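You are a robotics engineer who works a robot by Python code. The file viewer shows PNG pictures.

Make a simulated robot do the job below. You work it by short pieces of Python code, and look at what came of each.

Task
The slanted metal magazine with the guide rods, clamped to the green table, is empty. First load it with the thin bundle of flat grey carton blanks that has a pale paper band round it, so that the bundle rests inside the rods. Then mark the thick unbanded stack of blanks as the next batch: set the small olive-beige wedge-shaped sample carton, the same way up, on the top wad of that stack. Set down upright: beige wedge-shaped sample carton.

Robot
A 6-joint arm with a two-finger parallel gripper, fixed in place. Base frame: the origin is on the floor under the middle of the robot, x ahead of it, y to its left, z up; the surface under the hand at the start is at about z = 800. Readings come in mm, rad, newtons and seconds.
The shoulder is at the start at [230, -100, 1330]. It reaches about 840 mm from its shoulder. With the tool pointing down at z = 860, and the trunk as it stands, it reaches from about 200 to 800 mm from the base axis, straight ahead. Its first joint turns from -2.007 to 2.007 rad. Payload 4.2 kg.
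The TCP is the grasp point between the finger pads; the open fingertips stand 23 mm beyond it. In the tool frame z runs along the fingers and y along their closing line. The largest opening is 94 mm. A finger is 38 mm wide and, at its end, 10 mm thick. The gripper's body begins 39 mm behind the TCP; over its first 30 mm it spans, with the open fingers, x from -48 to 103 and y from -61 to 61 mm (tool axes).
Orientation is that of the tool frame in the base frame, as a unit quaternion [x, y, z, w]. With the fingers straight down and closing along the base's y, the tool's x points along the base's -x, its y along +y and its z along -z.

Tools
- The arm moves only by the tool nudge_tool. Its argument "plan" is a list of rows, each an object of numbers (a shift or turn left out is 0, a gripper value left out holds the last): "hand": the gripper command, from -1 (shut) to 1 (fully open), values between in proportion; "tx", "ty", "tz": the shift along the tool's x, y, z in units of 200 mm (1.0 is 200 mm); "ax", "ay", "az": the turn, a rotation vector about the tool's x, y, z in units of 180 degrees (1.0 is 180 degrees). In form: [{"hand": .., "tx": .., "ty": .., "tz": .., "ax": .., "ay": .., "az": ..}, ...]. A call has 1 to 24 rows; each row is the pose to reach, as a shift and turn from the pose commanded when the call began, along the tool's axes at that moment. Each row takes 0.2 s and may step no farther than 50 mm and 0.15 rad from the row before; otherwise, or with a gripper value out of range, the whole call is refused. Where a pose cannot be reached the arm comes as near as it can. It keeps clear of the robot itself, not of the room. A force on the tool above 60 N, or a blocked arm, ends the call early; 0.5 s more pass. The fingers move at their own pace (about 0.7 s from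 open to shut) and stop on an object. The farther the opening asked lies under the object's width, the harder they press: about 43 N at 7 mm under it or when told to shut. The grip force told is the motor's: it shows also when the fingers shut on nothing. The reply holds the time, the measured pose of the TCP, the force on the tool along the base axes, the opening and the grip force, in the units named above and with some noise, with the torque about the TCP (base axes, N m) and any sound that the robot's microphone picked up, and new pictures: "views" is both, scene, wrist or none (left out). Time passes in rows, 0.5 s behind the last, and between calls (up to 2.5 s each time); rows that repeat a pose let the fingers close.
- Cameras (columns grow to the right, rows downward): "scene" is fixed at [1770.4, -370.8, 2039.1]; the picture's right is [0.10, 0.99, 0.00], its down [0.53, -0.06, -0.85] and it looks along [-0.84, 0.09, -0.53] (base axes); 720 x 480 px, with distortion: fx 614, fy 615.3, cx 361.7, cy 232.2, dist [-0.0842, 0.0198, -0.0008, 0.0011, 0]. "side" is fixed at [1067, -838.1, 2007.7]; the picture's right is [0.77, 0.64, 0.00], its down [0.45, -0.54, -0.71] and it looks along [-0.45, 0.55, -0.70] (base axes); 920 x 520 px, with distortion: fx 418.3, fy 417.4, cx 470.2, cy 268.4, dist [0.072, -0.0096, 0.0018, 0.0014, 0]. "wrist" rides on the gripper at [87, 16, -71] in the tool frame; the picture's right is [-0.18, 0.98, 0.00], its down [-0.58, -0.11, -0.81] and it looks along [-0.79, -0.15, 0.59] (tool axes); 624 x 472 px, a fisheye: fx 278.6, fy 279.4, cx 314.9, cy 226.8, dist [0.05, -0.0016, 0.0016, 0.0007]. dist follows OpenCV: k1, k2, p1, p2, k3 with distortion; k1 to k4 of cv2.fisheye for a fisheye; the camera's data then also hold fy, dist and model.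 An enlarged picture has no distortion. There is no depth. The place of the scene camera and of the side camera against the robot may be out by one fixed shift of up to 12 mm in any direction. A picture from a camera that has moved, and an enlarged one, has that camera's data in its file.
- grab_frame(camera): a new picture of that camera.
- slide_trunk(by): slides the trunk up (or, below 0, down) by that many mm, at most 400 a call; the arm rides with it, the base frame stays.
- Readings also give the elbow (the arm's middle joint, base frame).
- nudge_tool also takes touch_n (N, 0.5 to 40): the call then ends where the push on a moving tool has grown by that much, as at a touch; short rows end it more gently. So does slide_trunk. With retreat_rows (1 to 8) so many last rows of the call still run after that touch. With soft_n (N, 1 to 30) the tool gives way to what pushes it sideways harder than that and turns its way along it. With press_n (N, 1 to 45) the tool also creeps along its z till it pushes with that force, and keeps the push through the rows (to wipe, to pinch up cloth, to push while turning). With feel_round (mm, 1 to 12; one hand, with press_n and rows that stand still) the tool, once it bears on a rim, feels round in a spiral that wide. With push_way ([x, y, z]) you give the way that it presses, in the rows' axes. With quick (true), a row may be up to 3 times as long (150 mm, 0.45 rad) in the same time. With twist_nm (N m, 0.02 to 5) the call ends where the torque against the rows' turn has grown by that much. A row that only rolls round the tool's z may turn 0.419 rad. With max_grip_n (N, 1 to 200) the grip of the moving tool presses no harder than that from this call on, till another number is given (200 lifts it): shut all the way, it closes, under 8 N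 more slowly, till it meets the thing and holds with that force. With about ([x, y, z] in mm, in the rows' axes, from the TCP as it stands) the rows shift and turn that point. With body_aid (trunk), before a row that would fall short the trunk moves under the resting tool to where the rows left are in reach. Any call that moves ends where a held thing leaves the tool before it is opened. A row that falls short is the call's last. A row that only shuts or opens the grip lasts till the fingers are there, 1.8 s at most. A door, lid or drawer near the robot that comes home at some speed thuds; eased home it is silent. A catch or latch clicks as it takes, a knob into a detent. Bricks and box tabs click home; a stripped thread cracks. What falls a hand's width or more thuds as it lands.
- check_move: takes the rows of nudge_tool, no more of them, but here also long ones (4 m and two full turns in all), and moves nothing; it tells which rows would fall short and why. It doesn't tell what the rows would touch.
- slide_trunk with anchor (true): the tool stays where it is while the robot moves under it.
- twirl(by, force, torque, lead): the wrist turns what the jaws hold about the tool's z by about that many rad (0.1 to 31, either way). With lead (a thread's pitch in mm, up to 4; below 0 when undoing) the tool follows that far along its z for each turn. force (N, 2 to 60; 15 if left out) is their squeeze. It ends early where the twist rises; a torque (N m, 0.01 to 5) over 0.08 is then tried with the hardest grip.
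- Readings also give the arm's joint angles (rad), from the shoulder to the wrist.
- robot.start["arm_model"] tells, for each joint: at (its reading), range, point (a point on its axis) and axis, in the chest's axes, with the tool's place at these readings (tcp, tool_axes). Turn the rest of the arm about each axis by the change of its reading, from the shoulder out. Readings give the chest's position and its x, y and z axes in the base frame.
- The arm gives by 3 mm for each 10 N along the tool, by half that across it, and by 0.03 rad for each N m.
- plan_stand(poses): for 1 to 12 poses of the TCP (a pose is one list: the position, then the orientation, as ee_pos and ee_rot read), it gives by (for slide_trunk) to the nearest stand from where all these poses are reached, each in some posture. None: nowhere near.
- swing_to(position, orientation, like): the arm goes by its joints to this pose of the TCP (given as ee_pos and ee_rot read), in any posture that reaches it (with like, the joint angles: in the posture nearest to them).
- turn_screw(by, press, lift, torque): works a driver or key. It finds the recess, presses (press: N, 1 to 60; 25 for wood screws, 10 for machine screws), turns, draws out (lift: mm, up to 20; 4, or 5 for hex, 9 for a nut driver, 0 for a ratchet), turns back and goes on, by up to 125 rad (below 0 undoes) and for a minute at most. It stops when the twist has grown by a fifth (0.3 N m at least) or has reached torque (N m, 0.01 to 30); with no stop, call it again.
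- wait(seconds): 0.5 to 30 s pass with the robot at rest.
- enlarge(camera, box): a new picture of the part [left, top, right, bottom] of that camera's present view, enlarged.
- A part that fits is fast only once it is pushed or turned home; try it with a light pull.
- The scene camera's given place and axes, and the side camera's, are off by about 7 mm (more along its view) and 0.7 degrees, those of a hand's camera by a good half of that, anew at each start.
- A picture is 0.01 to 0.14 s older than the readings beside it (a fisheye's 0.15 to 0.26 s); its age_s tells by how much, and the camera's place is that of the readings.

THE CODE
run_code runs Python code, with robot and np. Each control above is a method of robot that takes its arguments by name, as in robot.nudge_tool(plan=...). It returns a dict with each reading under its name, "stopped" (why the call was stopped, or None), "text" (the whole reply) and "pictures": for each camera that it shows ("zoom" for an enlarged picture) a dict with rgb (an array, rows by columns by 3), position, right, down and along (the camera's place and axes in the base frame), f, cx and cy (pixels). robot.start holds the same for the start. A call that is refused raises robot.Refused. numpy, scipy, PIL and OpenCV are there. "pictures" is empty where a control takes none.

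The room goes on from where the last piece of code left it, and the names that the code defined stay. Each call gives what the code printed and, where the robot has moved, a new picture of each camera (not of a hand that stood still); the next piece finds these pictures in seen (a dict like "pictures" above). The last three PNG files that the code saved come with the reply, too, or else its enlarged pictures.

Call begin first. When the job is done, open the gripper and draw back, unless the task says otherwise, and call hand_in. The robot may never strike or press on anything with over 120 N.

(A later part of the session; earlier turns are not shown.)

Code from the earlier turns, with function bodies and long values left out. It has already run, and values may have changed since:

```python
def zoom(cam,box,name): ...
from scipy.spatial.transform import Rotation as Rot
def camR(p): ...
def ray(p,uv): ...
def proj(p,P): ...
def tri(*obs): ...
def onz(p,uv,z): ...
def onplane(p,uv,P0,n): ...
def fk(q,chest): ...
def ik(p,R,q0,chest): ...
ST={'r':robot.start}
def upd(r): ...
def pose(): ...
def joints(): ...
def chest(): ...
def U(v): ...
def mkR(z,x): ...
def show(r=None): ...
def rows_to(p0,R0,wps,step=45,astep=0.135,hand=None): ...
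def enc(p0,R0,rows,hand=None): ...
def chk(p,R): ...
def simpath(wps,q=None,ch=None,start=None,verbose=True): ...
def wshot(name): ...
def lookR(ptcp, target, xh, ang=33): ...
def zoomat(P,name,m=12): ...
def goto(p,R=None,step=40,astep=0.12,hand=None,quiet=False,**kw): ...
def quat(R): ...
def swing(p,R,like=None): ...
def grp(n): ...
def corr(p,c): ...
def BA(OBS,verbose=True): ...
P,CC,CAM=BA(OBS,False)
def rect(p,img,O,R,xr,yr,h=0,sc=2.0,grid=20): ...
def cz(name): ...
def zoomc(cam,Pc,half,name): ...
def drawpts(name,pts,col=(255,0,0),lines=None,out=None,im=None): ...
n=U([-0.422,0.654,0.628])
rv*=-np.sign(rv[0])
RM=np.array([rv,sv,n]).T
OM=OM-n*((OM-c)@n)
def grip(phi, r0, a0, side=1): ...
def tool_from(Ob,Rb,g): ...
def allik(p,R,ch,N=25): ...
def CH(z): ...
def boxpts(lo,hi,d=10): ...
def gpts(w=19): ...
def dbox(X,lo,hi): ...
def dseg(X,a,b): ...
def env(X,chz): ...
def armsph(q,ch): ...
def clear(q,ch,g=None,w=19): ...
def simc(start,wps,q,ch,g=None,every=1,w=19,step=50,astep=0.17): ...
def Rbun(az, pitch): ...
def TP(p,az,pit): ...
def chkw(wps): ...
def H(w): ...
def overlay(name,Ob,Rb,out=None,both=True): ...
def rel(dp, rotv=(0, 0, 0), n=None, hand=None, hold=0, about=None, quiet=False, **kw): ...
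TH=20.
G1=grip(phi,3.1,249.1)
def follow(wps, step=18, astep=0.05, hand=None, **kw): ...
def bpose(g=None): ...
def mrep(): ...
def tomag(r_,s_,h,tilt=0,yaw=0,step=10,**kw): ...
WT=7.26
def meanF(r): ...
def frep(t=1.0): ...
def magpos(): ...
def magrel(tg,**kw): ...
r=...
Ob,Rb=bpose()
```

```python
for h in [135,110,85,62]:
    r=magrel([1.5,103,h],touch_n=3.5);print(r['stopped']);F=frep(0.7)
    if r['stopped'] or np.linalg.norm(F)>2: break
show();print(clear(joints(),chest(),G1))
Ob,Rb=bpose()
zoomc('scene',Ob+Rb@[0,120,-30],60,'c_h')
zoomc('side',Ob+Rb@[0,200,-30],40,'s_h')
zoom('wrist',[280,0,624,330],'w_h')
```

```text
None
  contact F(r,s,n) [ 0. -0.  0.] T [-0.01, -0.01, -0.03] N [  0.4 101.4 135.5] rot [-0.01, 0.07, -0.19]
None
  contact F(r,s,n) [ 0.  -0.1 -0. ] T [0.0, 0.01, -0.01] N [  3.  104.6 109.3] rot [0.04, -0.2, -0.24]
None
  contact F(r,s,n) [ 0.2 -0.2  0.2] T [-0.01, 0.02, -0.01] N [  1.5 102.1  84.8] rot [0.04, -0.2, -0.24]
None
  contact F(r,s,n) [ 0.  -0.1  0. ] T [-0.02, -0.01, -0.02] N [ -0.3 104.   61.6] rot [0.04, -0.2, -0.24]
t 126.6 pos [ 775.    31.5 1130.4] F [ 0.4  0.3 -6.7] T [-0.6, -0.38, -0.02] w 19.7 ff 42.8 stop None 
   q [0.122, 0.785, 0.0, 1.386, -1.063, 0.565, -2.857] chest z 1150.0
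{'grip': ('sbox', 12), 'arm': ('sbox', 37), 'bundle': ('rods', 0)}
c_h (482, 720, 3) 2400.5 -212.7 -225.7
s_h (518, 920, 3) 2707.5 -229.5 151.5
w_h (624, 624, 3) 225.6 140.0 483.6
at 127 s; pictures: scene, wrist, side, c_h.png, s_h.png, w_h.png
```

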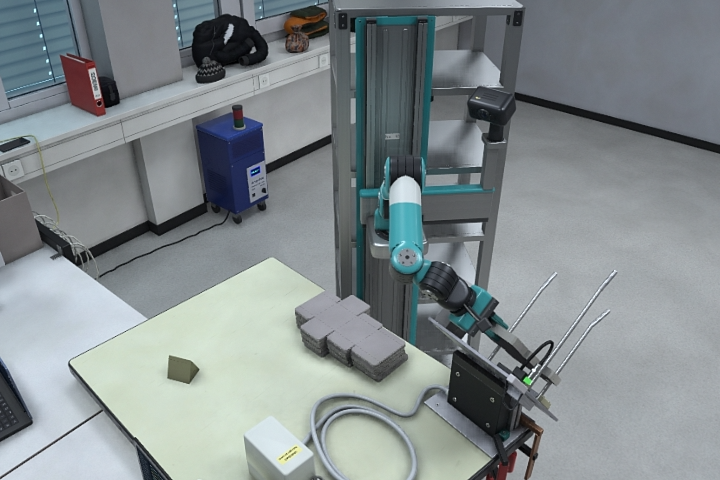

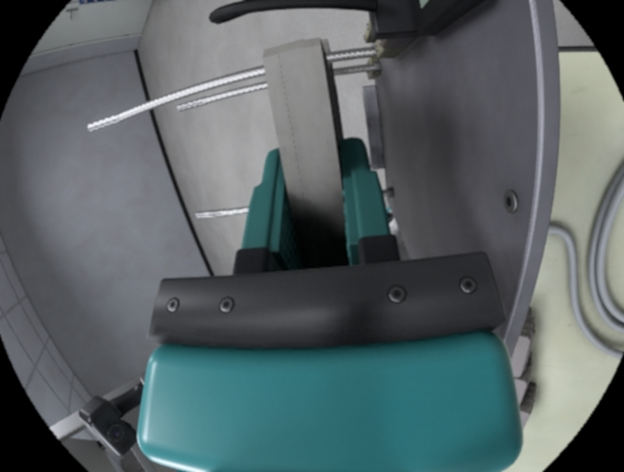

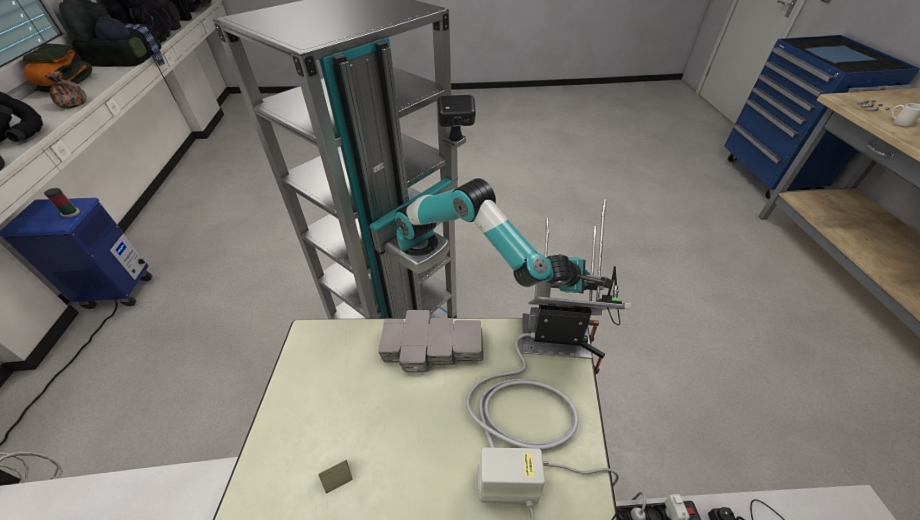

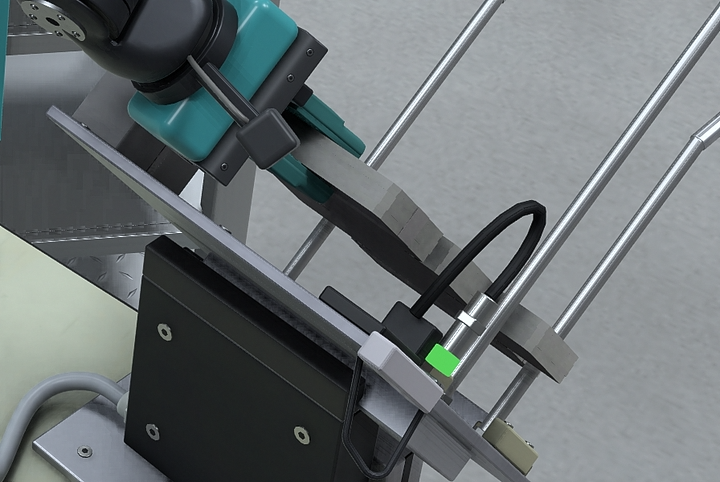

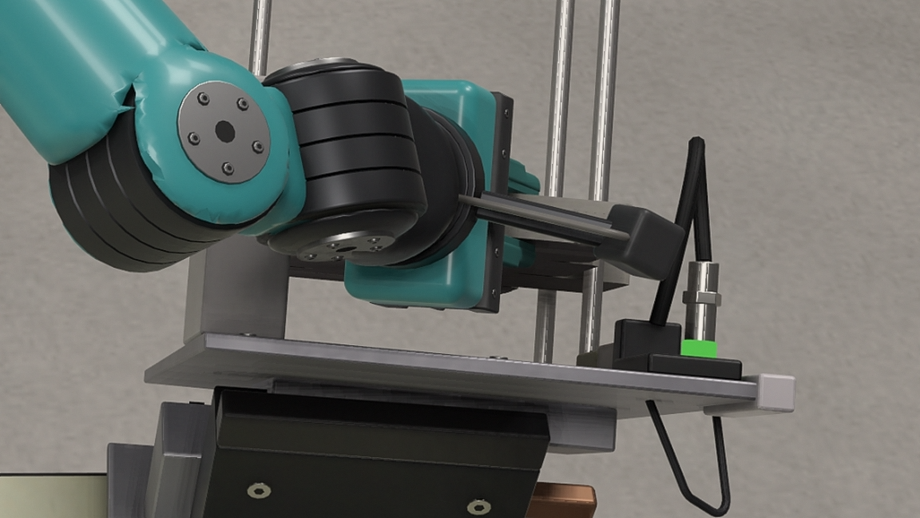

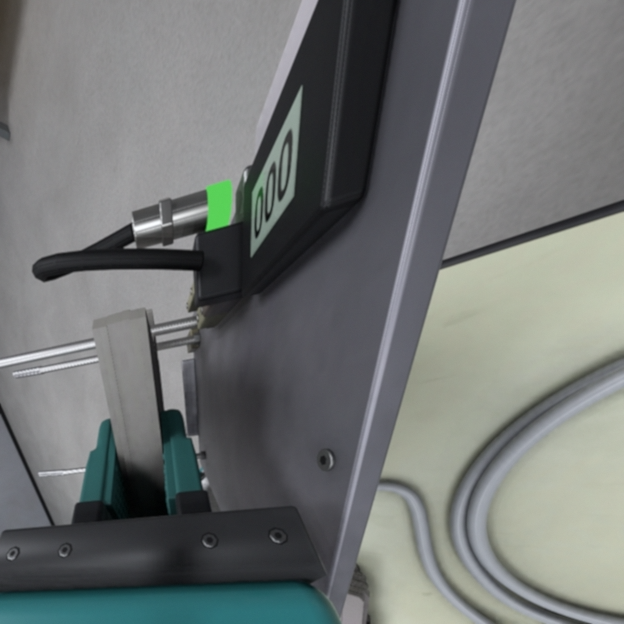

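```python
def magtool(r_,s_,h,tilt):
    Rb=RM@Rot.from_euler('x',tilt,degrees=True).as_matrix();Ob=OM+RM@[r_,s_,h]+Rb@[0,0,TH];return tool_from(Ob,Rb,G1)
for czz in [1150,1120]:
    print(czz);q=joints()
    for args in [(3,103,50,2),(3,104,35,4),(3,105,20,6.5),(3,105,9,8),(3,130,12,8),(3,130,-10,6),(3,165,-10,6),(3,165,60,6)]:
        p_,R_=magtool(*args);q,e=ik(p_,R_,q,CH(czz));print(args,RM.T@(p_-OM),q.round(2).tolist(),round(e,1),clear(q,CH(czz),None,26))
# where is the plate as the wrist camera sees it
p=cz('w_h');print(proj(p,[P['sC']]),'seen (325,460)')
print(RM.T@(onplane(p,(325,460),OM+n*2,n)-OM),[RM.T@(onplane(p,uv,OM,n)-OM) for uv in [(460,10),(400,260),(345,500)]])
```

```text
1150
(3, 103, 50, 2) [  6.1 351.6  68.7] [0.12, 0.77, 0.0, 1.4, -1.02, 0.57, -2.9] 0.0 {'grip': ('sbox', 10), 'arm': ('sbox', 37)}
(3, 104, 35, 4) [  6.1 351.8  62.4] [0.12, 0.77, 0.0, 1.41, -0.99, 0.58, -2.93] 0.0 {'grip': ('sbox', 10), 'arm': ('sbox', 37)}
(3, 105, 20, 6.5) [  6.1 351.4  58.1] [0.11, 0.75, 0.0, 1.43, -0.94, 0.58, -2.98] 0.0 {'grip': ('sbox', 9), 'arm': ('sbox', 36)}
(3, 105, 9, 8) [  6.1 350.3  53.6] [0.1, 0.75, 0.0, 1.43, -0.91, 0.58, -3.0] 2.0 {'grip': ('plate', 6), 'arm': ('sbox', 36)}
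(3, 130, 12, 8) [  6.1 375.3  56.6] [0.13, 0.75, 0.0, 1.36, -0.96, 0.63, -2.95] 0.0 {'grip': ('plate', 18), 'arm': ('table', 51)}
(3, 130, -10, 6) [  6.1 376.7  26. ] [0.18, 0.84, 0.0, 1.26, -1.03, 0.65, -2.92] 0.0 {'grip': ('plate', -5), 'arm': ('table', 51)}
(3, 165, -10, 6) [  6.1 411.7  26. ] [0.21, 0.88, 0.0, 1.08, -1.16, 0.73, -2.77] 0.0 {'grip': ('plate', -2), 'arm': ('table', 51)}
(3, 165, 60, 6) [  6.1 411.7  96. ] [0.14, 0.72, 0.0, 1.25, -1.1, 0.7, -2.75] 0.0 {'grip': ('sbox', 51), 'arm': ('table', 51)}
1120
(3, 103, 50, 2) [  6.1 351.6  68.7] [0.12, 0.74, 0.0, 1.35, -1.07, 0.61, -2.81] 0.0 {'grip': ('sbox', 10), 'arm': ('sbox', 37)}
(3, 104, 35, 4) [  6.1 351.8  62.4] [0.12, 0.74, 0.0, 1.36, -1.04, 0.62, -2.85] 0.0 {'grip': ('sbox', 10), 'arm': ('sbox', 37)}
(3, 105, 20, 6.5) [  6.1 351.4  58.1] [0.11, 0.72, 0.0, 1.38, -0.98, 0.62, -2.9] 0.0 {'grip': ('sbox', 9), 'arm': ('sbox', 36)}
(3, 105, 9, 8) [  6.1 350.3  53.6] [0.11, 0.72, 0.0, 1.39, -0.95, 0.62, -2.94] 0.0 {'grip': ('plate', 6), 'arm': ('sbox', 35)}
(3, 130, 12, 8) [  6.1 375.3  56.6] [0.13, 0.73, 0.0, 1.3, -1.02, 0.68, -2.86] 0.0 {'grip': ('plate', 18), 'arm': ('table', 51)}
(3, 130, -10, 6) [  6.1 376.7  26. ] [0.18, 0.82, 0.0, 1.2, -1.09, 0.69, -2.82] 0.0 {'grip': ('plate', -5), 'arm': ('table', 51)}
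(3, 165, -10, 6) [  6.1 411.7  26. ] [0.22, 0.88, 0.0, 0.97, -1.26, 0.77, -2.63] 0.0 {'grip': ('plate', -2), 'arm': ('table', 51)}
(3, 165, 60, 6) [  6.1 411.7  96. ] [0.14, 0.72, 0.0, 1.14, -1.19, 0.75, -2.62] 0.0 {'grip': ('sbox', 51), 'arm': ('table', 51)}
[[329.4 462.3]] seen (325,460)
[ -4.3 372.7   2. ] [array([-88.9, 383.7,  -0. ]), array([-56.2, 383. ,   0. ]), array([  7.2, 382.6,   0. ])]
at 127 s; pictures: none, as the robot has not moved
```

```python
r=upd(robot.slide_trunk(by=-30,anchor=True));show(r);frep(0.7)
def magto(r_,s_,h,tilt,**kw):
    p_,R_=magtool(r_,s_,h,tilt);p0,R0=pose()
    rot=Rot.from_matrix(R_@R0.T).as_rotvec();return rel(p_-p0,rot,n=6,quiet=True,**kw)
for args in [(3,103,48,2),(3,104,34,4),(3,104.5,22,5.5)]:
    r=magto(*args,touch_n=3);print(r['stopped']);F=frep(0.7)
    if r['stopped'] or np.linalg.norm(F)>2: break
show();print(RM.T@(pose()[0]-OM))
Ob,Rb=bpose()
zoomc('scene',Ob+Rb@[0,90,-30],55,'c_h')
zoom('wrist',[300,20,460,220],'w_h')
```

```text
t 128.2 pos [ 774.    31.7 1130. ] F [-0.1  0.8 -6.6] T [-0.64, -0.42, 0.01] w 19.7 ff 42.6 stop None 
   q [0.127, 0.754, 0.0, 1.34, -1.108, 0.602, -2.777] chest z 1122.7
  contact F(r,s,n) [-0.1  0.1  0.2] T [0.05, -0.03, -0.01] N [  0.5 103.1  61.3] rot [0.14, -0.24, -0.22]
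None
  contact F(r,s,n) [0.1 0.1 0. ] T [-0.01, -0.01, 0.01] N [  4.6 102.6  48.1] rot [1.93, 0.42, 0.11]
None
  contact F(r,s,n) [0.1 0.1 0.2] T [0.01, 0.01, -0.01] N [  2.1 104.6  35.1] rot [3.87, -0.51, -0.05]
None
  contact F(r,s,n) [0.3 0.  0.1] T [-0.0, 0.0, 0.03] N [  4.5 103.8  21.9] rot [5.62, 0.05, 0.24]
t 136.2 pos [ 778.4   21.1 1118.9] F [-0.7  0.7 -7.8] T [-0.55, -0.32, 0.02] w 19.7 ff 42.4 stop None 
   q [0.12, 0.737, 0.0, 1.372, -1.002, 0.625, -2.896] chest z 1122.9
[  6.6 350.7  56.3]
c_h (482, 720, 3) 2616.8 -244.6 -323.3
w_h (624, 624, 3) 657.9 107.5 640.0
at 136 s; pictures: scene, wrist, side, c_h.png, w_h.png
```

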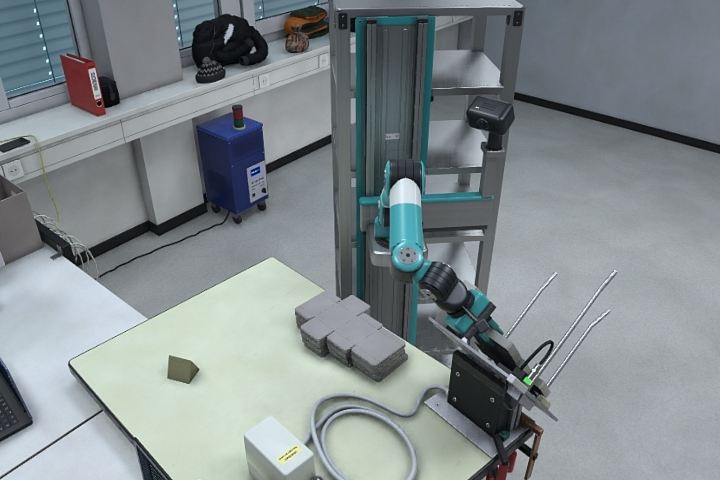

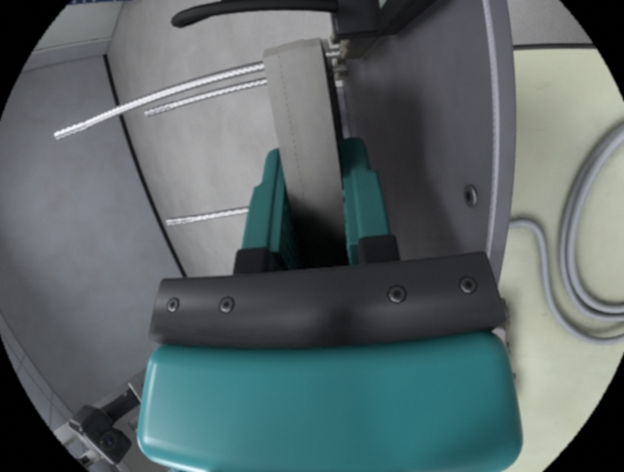

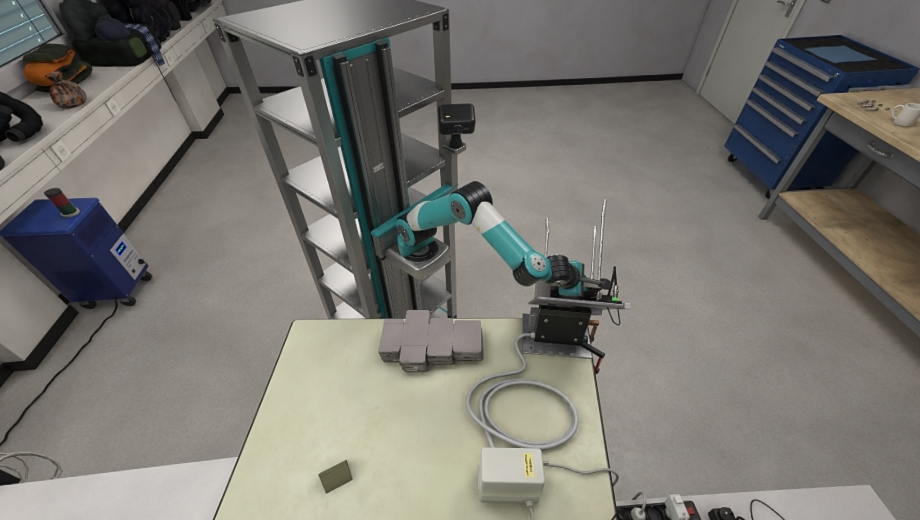

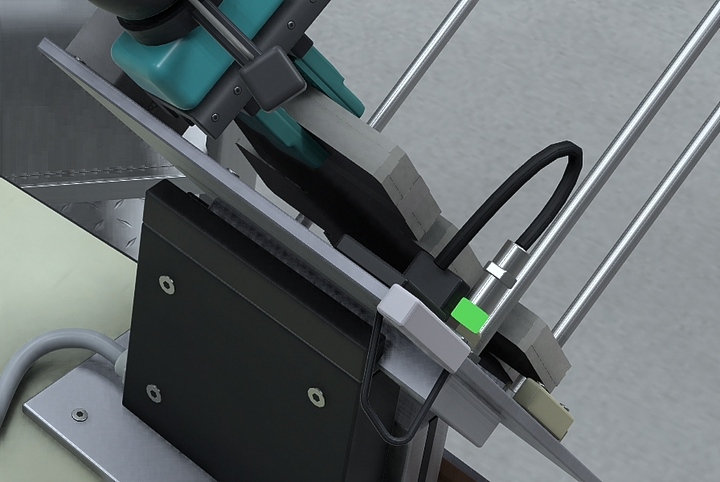

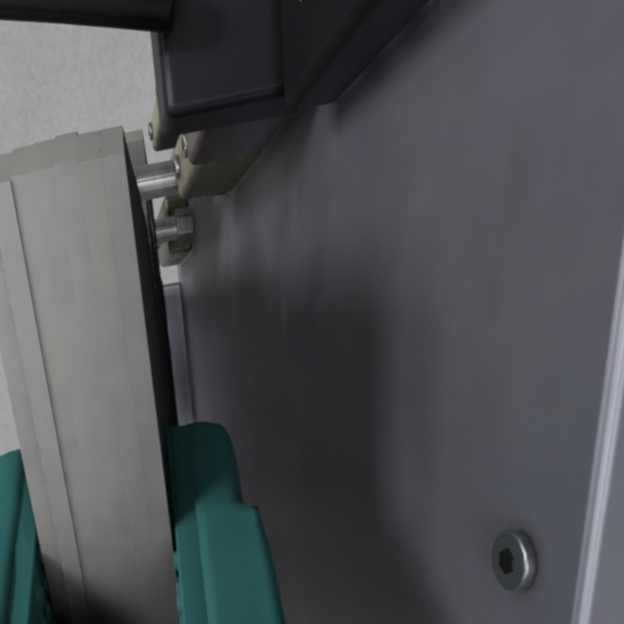

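```python
for i in range(6):
    r=rel(RM@[-0.3,0,-0.3],rv*np.radians(0.65),n=3,quiet=True,touch_n=2.0);print(r['stopped']);F=frep(0.8)
    if r['stopped'] or np.linalg.norm(F)>0.9: break
show();print(RM.T@(pose()[0]-OM))
Ob,Rb=bpose()
zoomc('scene',Ob+Rb@[0,90,-30],55,'c_h')
zoomc('side',Ob+Rb@[0,230,-30],25,'s_h')
zoom('wrist',[300,20,460,220],'w_h')
```

```text
None
  contact F(r,s,n) [-0.3  0.3  0.1] T [0.0, 0.01, 0.02] N [  3.3 105.2  18.3] rot [6.28, 0.31, 0.04]
None
  contact F(r,s,n) [-0.2  0.3 -0.2] T [-0.01, -0.0, -0.03] N [  3.9 105.5  16.7] rot [6.6, 0.16, 0.12]
None
  contact F(r,s,n) [-0.3  0.   0.3] T [-0.08, -0.02, 0.04] N [  3.4 106.5  12.8] rot [7.44, 0.27, 0.08]
None
  contact F(r,s,n) [-0.2  0.1  1.6] T [-0.52, -0.03, -0.1] N [  1.  105.9  10.6] rot [7.66, 0.02, -0.16]
t 143.3 pos [ 781.2   20.  1117.8] F [-1.1  0.5 -6.3] T [-0.05, -0.08, -0.09] w 19.7 ff 43.0 stop None 
   q [0.11, 0.721, 0.0, 1.391, -0.956, 0.621, -2.934] chest z 1122.9
[  4.8 351.4  53.7]
c_h (482, 720, 3) 2614.8 -239.7 -335.7
s_h (518, 920, 3) 4335.7 -658.0 25.3
w_h (624, 624, 3) 657.9 107.5 640.0
at 143 s; pictures: scene, wrist, side, c_h.png, s_h.png, w_h.png
```

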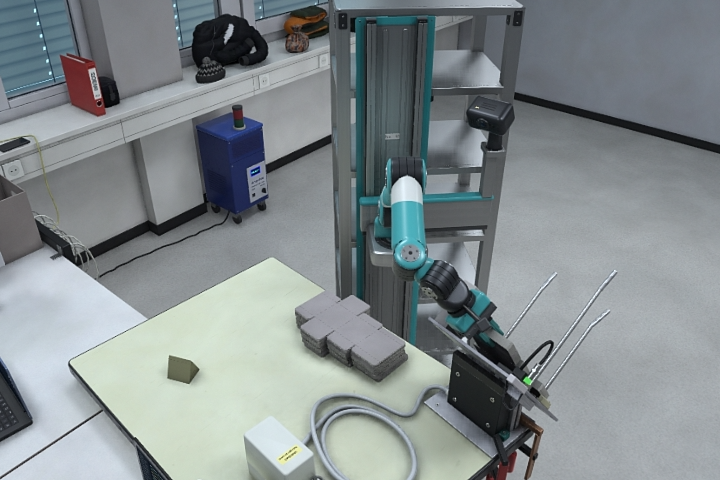

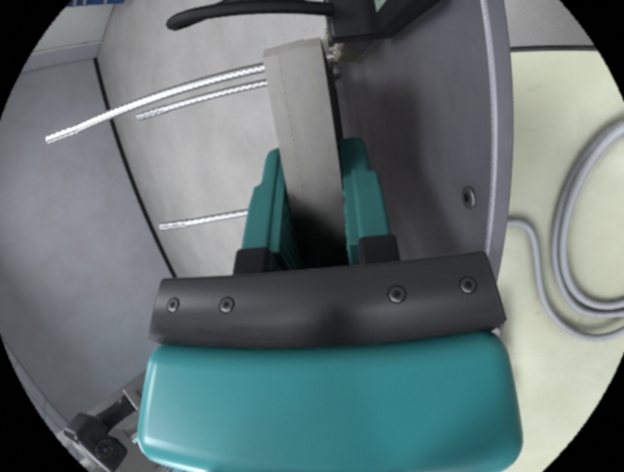

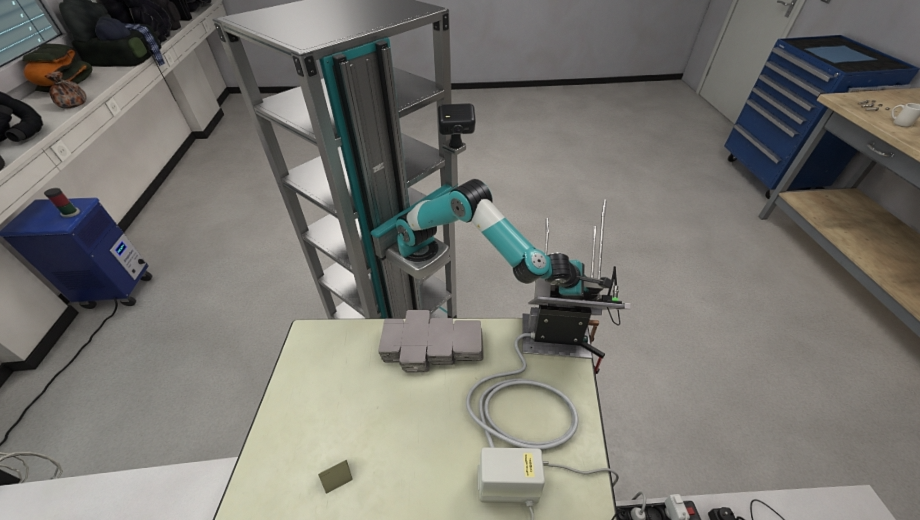

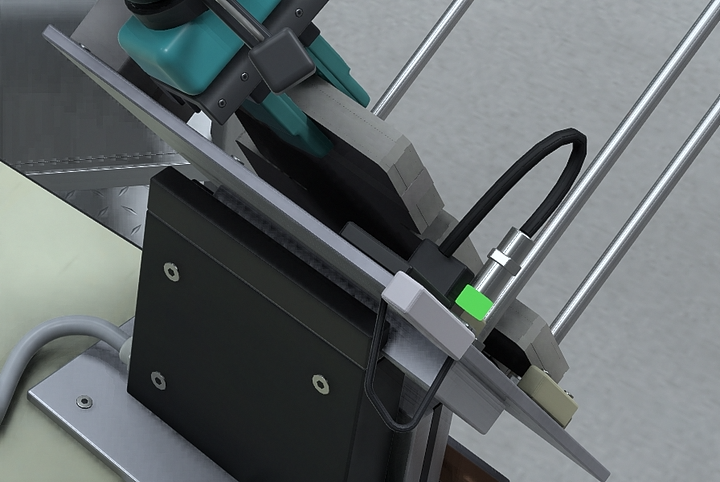

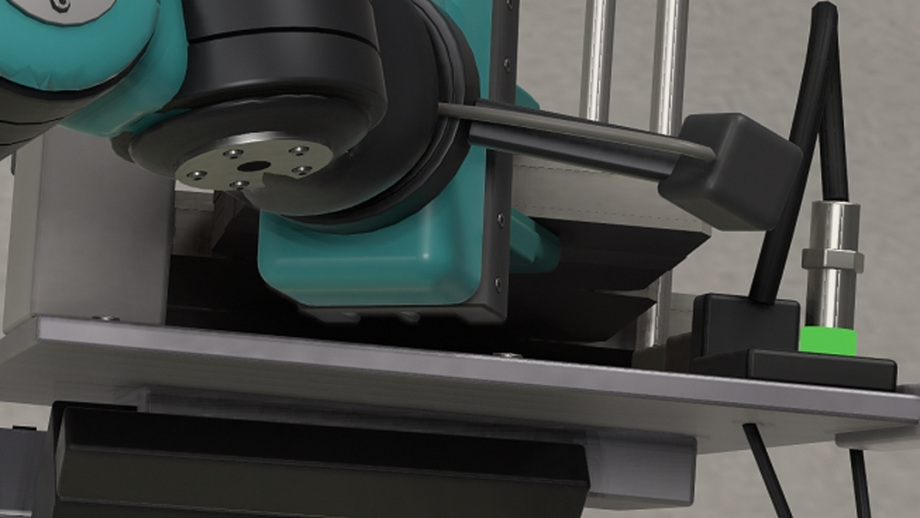

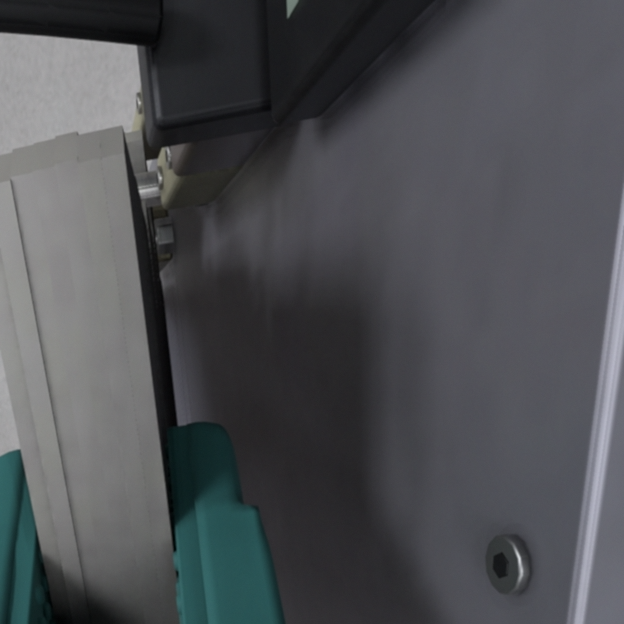

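```python
for i in range(5):
    r=rel(RM@[0.2,-1.0,0],n=2,quiet=True);F=frep(0.7)
    if F[1]>3.0: break
rel([0,0,0],n=1,hand=H(26),hold=5)
r=upd(robot.wait(seconds=1.0));show();print('F in mag',RM.T@meanF(r),'tcp',RM.T@(pose()[0]-OM))
Ob,Rb=bpose()
zoomc('scene',Ob+Rb@[0,90,-30],55,'c_h')
zoom('wrist',[220,20,460,280],'w_h')
```

```text
contact F(r,s,n) [0.1 0.4 1.6] T [-0.58, -0.02, -0.04] N [  2.7 104.3  11.7] rot [7.66, 0.16, 0.13]
  contact F(r,s,n) [-0.   1.1  2.2] T [-0.54, -0.05, -0.13] N [  3.2 104.6  12.8] rot [7.56, 0.12, -0.03]
  contact F(r,s,n) [0.1 3.  2.2] T [-0.56, -0.04, -0.06] N [  3.3 104.7  12.5] rot [7.59, -0.04, 0.05]
t 149.0 pos [ 780.4   21.4 1115.4] F [ 1.  -2.2 -1.5] T [0.02, 0.02, -0.02] w 26.0 ff 1.9 stop None 
   q [0.105, 0.71, 0.0, 1.412, -0.934, 0.613, -2.957] chest z 1122.9
t 150.0 pos [ 780.4   21.4 1115.4] F [ 0.6 -2.2 -1.1] T [0.04, 0.0, 0.0] w 26.0 ff 1.7 stop None 
   q [0.105, 0.71, 0.0, 1.412, -0.934, 0.613, -2.957] chest z 1122.9
F in mag [ 0.8  1.2 -2.5] tcp [  4.7 348.5  53.4]
c_h (482, 720, 3) 2614.8 -235.6 -340.1
w_h (624, 624, 3) 528.1 242.6 513.6
at 150 s; pictures: scene, wrist, side, c_h.png, w_h.png
```

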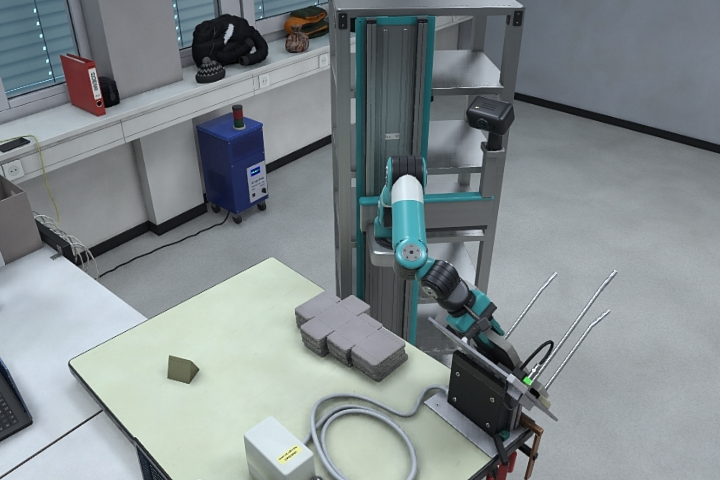

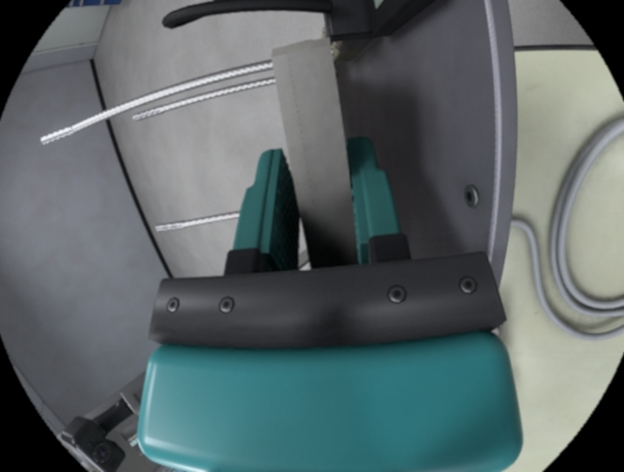

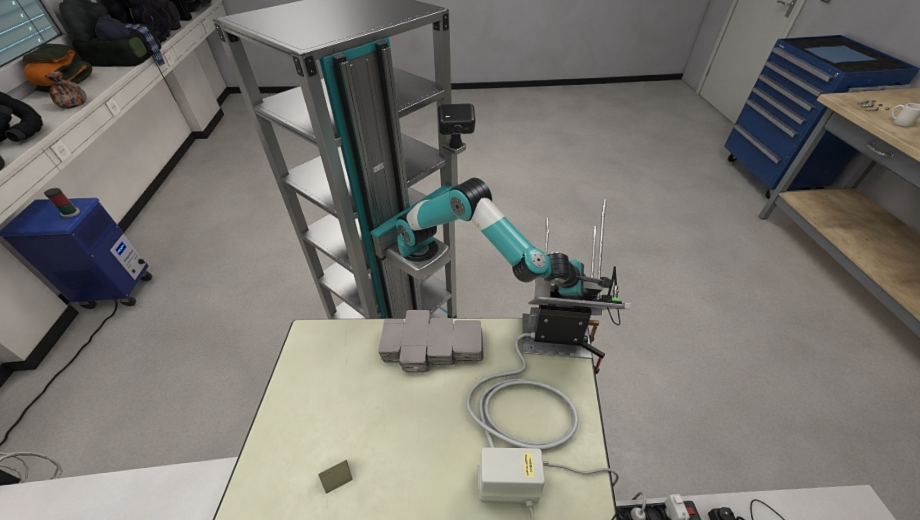

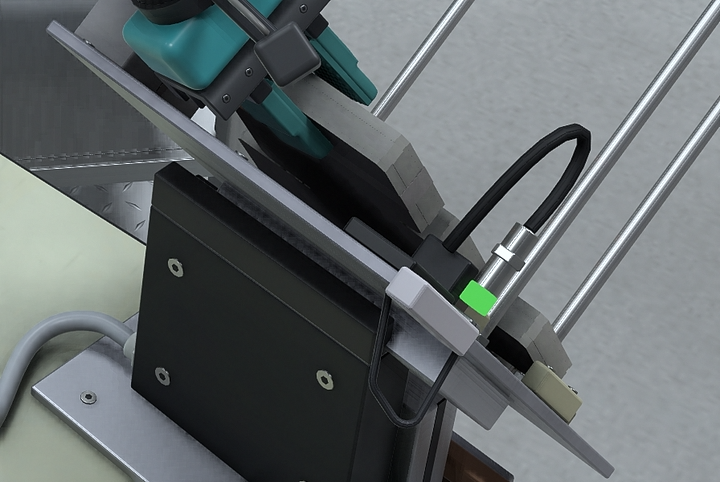

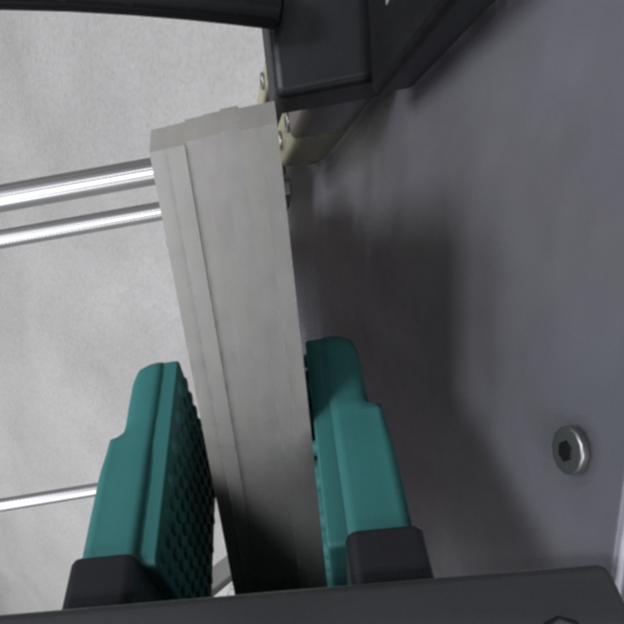

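```python
def trep(t=0.7):
    r=upd(robot.wait(seconds=t));print('  F in mag',RM.T@meanF(r),'tcp',RM.T@(pose()[0]-OM),'q7',joints()[6]);return RM.T@meanF(r)
r=rel(RM@[0,21,0],n=10,quiet=True,touch_n=6);print(r['stopped']);F=trep()
if not r['stopped']:
    for i in range(4):
        r=rel(RM@[0,0,-5.5],n=4,quiet=True,touch_n=3.5);print(r['stopped']);F=trep()
        if r['stopped'] or F[2]>0: break
Pv=OM+RM@[0,280,20]
zoomc('scene',Pv,45,'c_h')
zoom('wrist',[220,20,520,320],'w_h')
```

```text
None
  F in mag [-0.9 -0.1 -2.7] tcp [  6.3 368.4  55. ] q7 -2.897
None
  F in mag [ 0.9 -0.3 -2. ] tcp [  7.3 369.2  49.2] q7 -2.899
None
  F in mag [-0.2  0.7 -2.5] tcp [  5.7 369.5  41.5] q7 -2.902
None
  F in mag [-0.8  0.5 -2.1] tcp [  7.5 369.8  37.7] q7 -2.909
None
  F in mag [-0.8  1.  -0.2] tcp [  8.2 369.8  33.6] q7 -2.911
c_h (482, 720, 3) 3210.4 -326.2 -401.6
w_h (624, 624, 3) 414.2 174.7 452.4
at 161 s; pictures: scene, wrist, side, c_h.png, w_h.png
```

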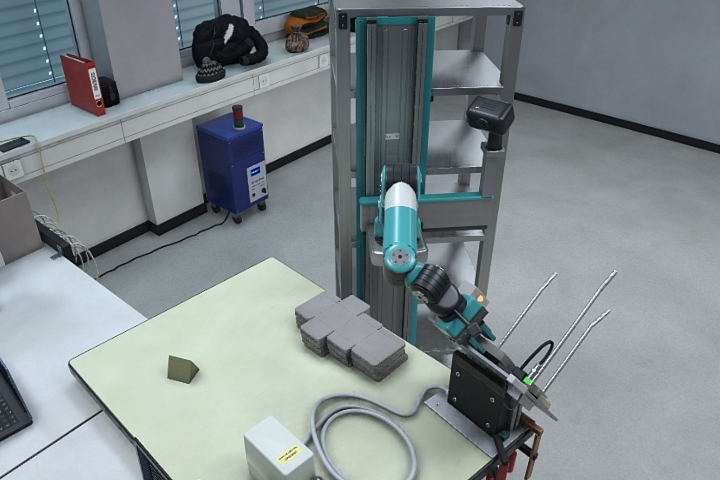

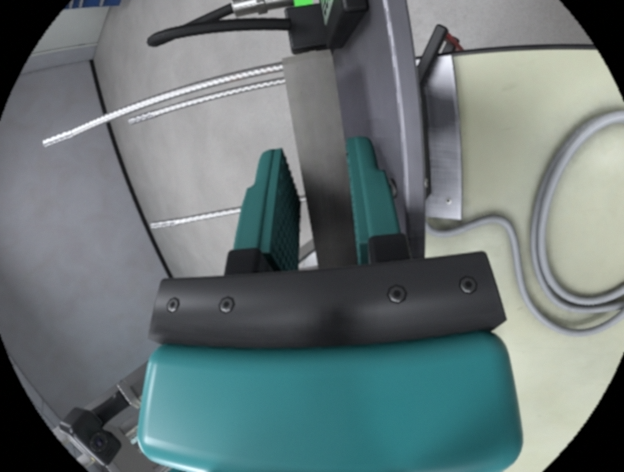

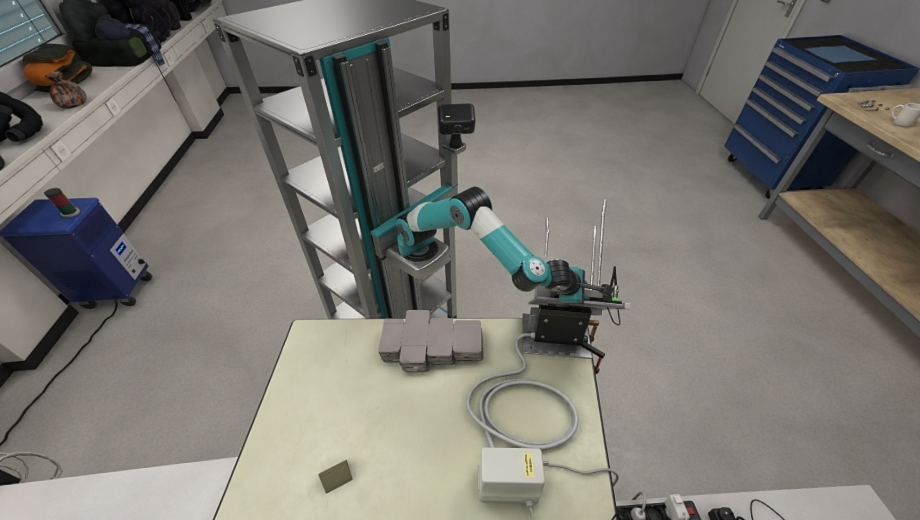

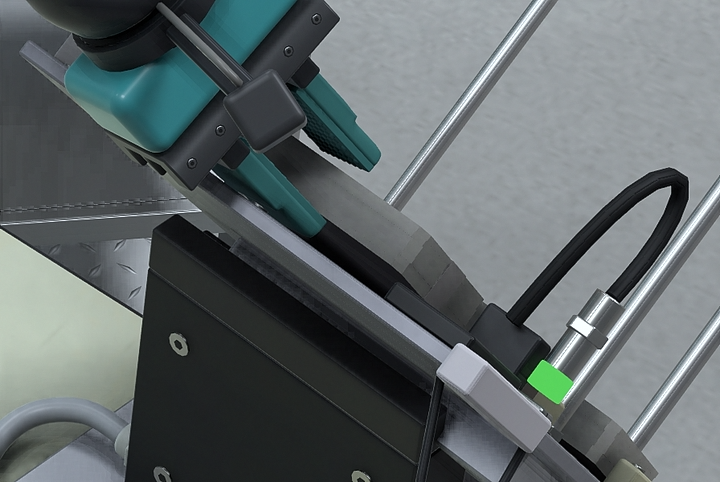

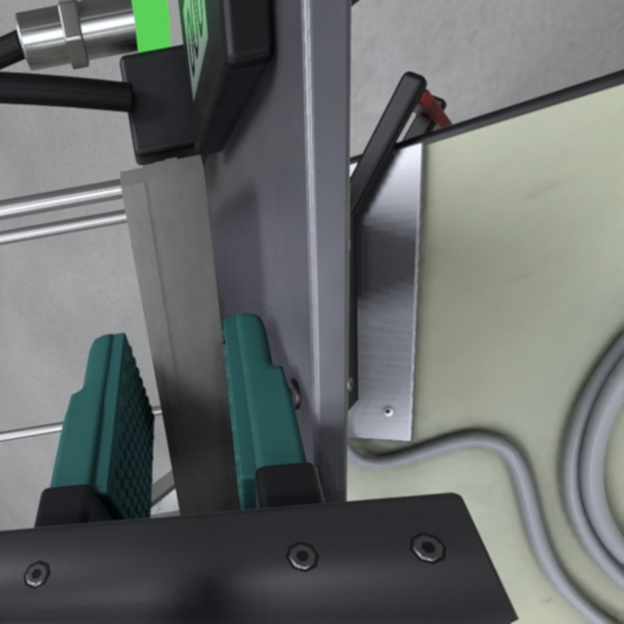

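```python
for i in range(3):
    r=rel(RM@[0,11,0.3],n=6,quiet=True,touch_n=6);print(r['stopped']);F=trep()
    if r['stopped']: break
zoomc('scene',Pv,45,'c_h')
zoom('wrist',[220,20,520,320],'w_h')
zoomc('side',OM+RM@[0,300,20],35,'s_h')
```

```text
stopped in row 5: the force on the tool changed by as much as was asked; the commanded pose now lies on the row's line, as far along as the tool got
  F in mag [-0.9  2.2  1.5] tcp [  5.9 372.8  33.2] q7 -2.89
c_h (482, 720, 3) 3210.4 -326.2 -401.6
w_h (624, 624, 3) 414.2 174.7 452.4
s_h (518, 920, 3) 3096.1 -322.1 54.8
at 163 s; pictures: scene, wrist, side, c_h.png, w_h.png, s_h.png
```

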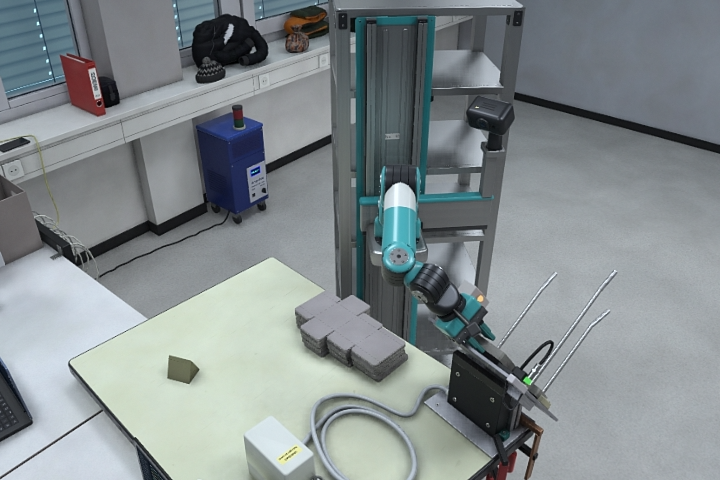

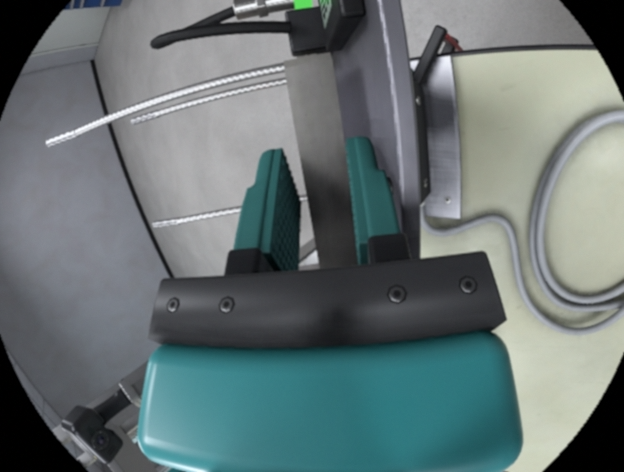

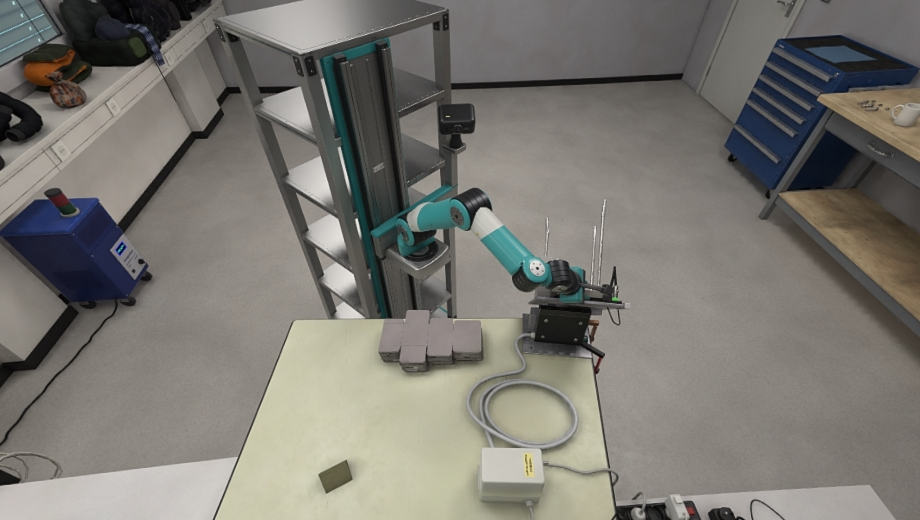

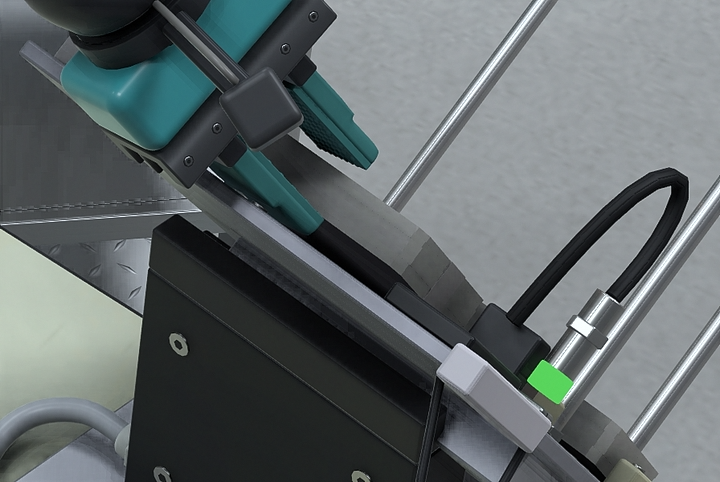

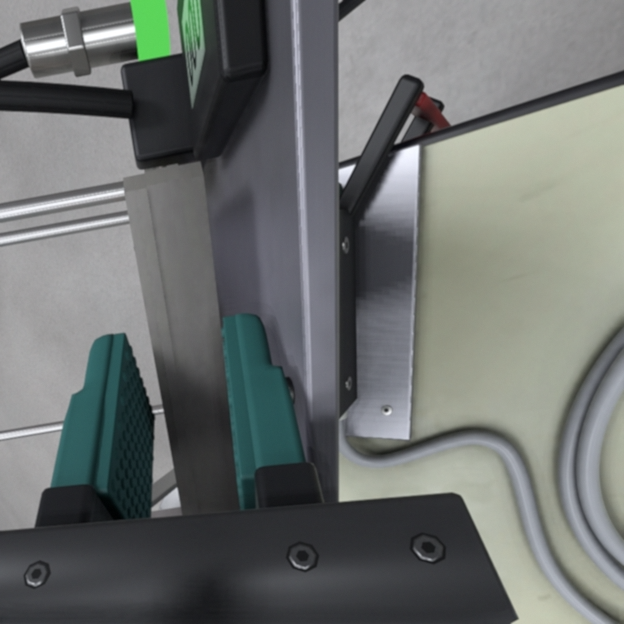

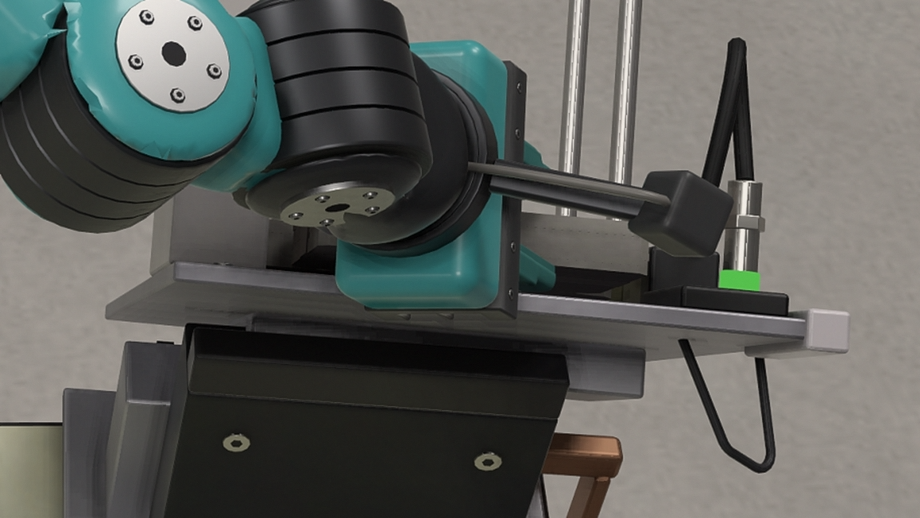

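```python
r=rel(RM@[0,0,2.5],n=3,quiet=True);F=trep()
for i in range(3):
    r=rel(RM@[0,11,0.3],n=6,quiet=True,touch_n=7);print(r['stopped']);F=trep()
    if r['stopped']: break
zoomc('scene',Pv,45,'c_h')
zoom('wrist',[220,20,520,320],'w_h')
```

```text
F in mag [-0.2  1.5 -2.9] tcp [  5.4 373.1  33. ] q7 -2.894
None
  F in mag [-0.2 -1.1 -2.4] tcp [  6.5 384.8  35.6] q7 -2.855
None
  F in mag [0.1 0.  0. ] tcp [  5.9 394.1  36.4] q7 -2.805
None
  F in mag [-0.1  0.3  0.2] tcp [  5.4 405.3  36.2] q7 -2.751
c_h (482, 720, 3) 3210.4 -326.2 -401.6
w_h (624, 624, 3) 414.2 174.7 452.4
at 171 s; pictures: scene, wrist, side, c_h.png, w_h.png
```

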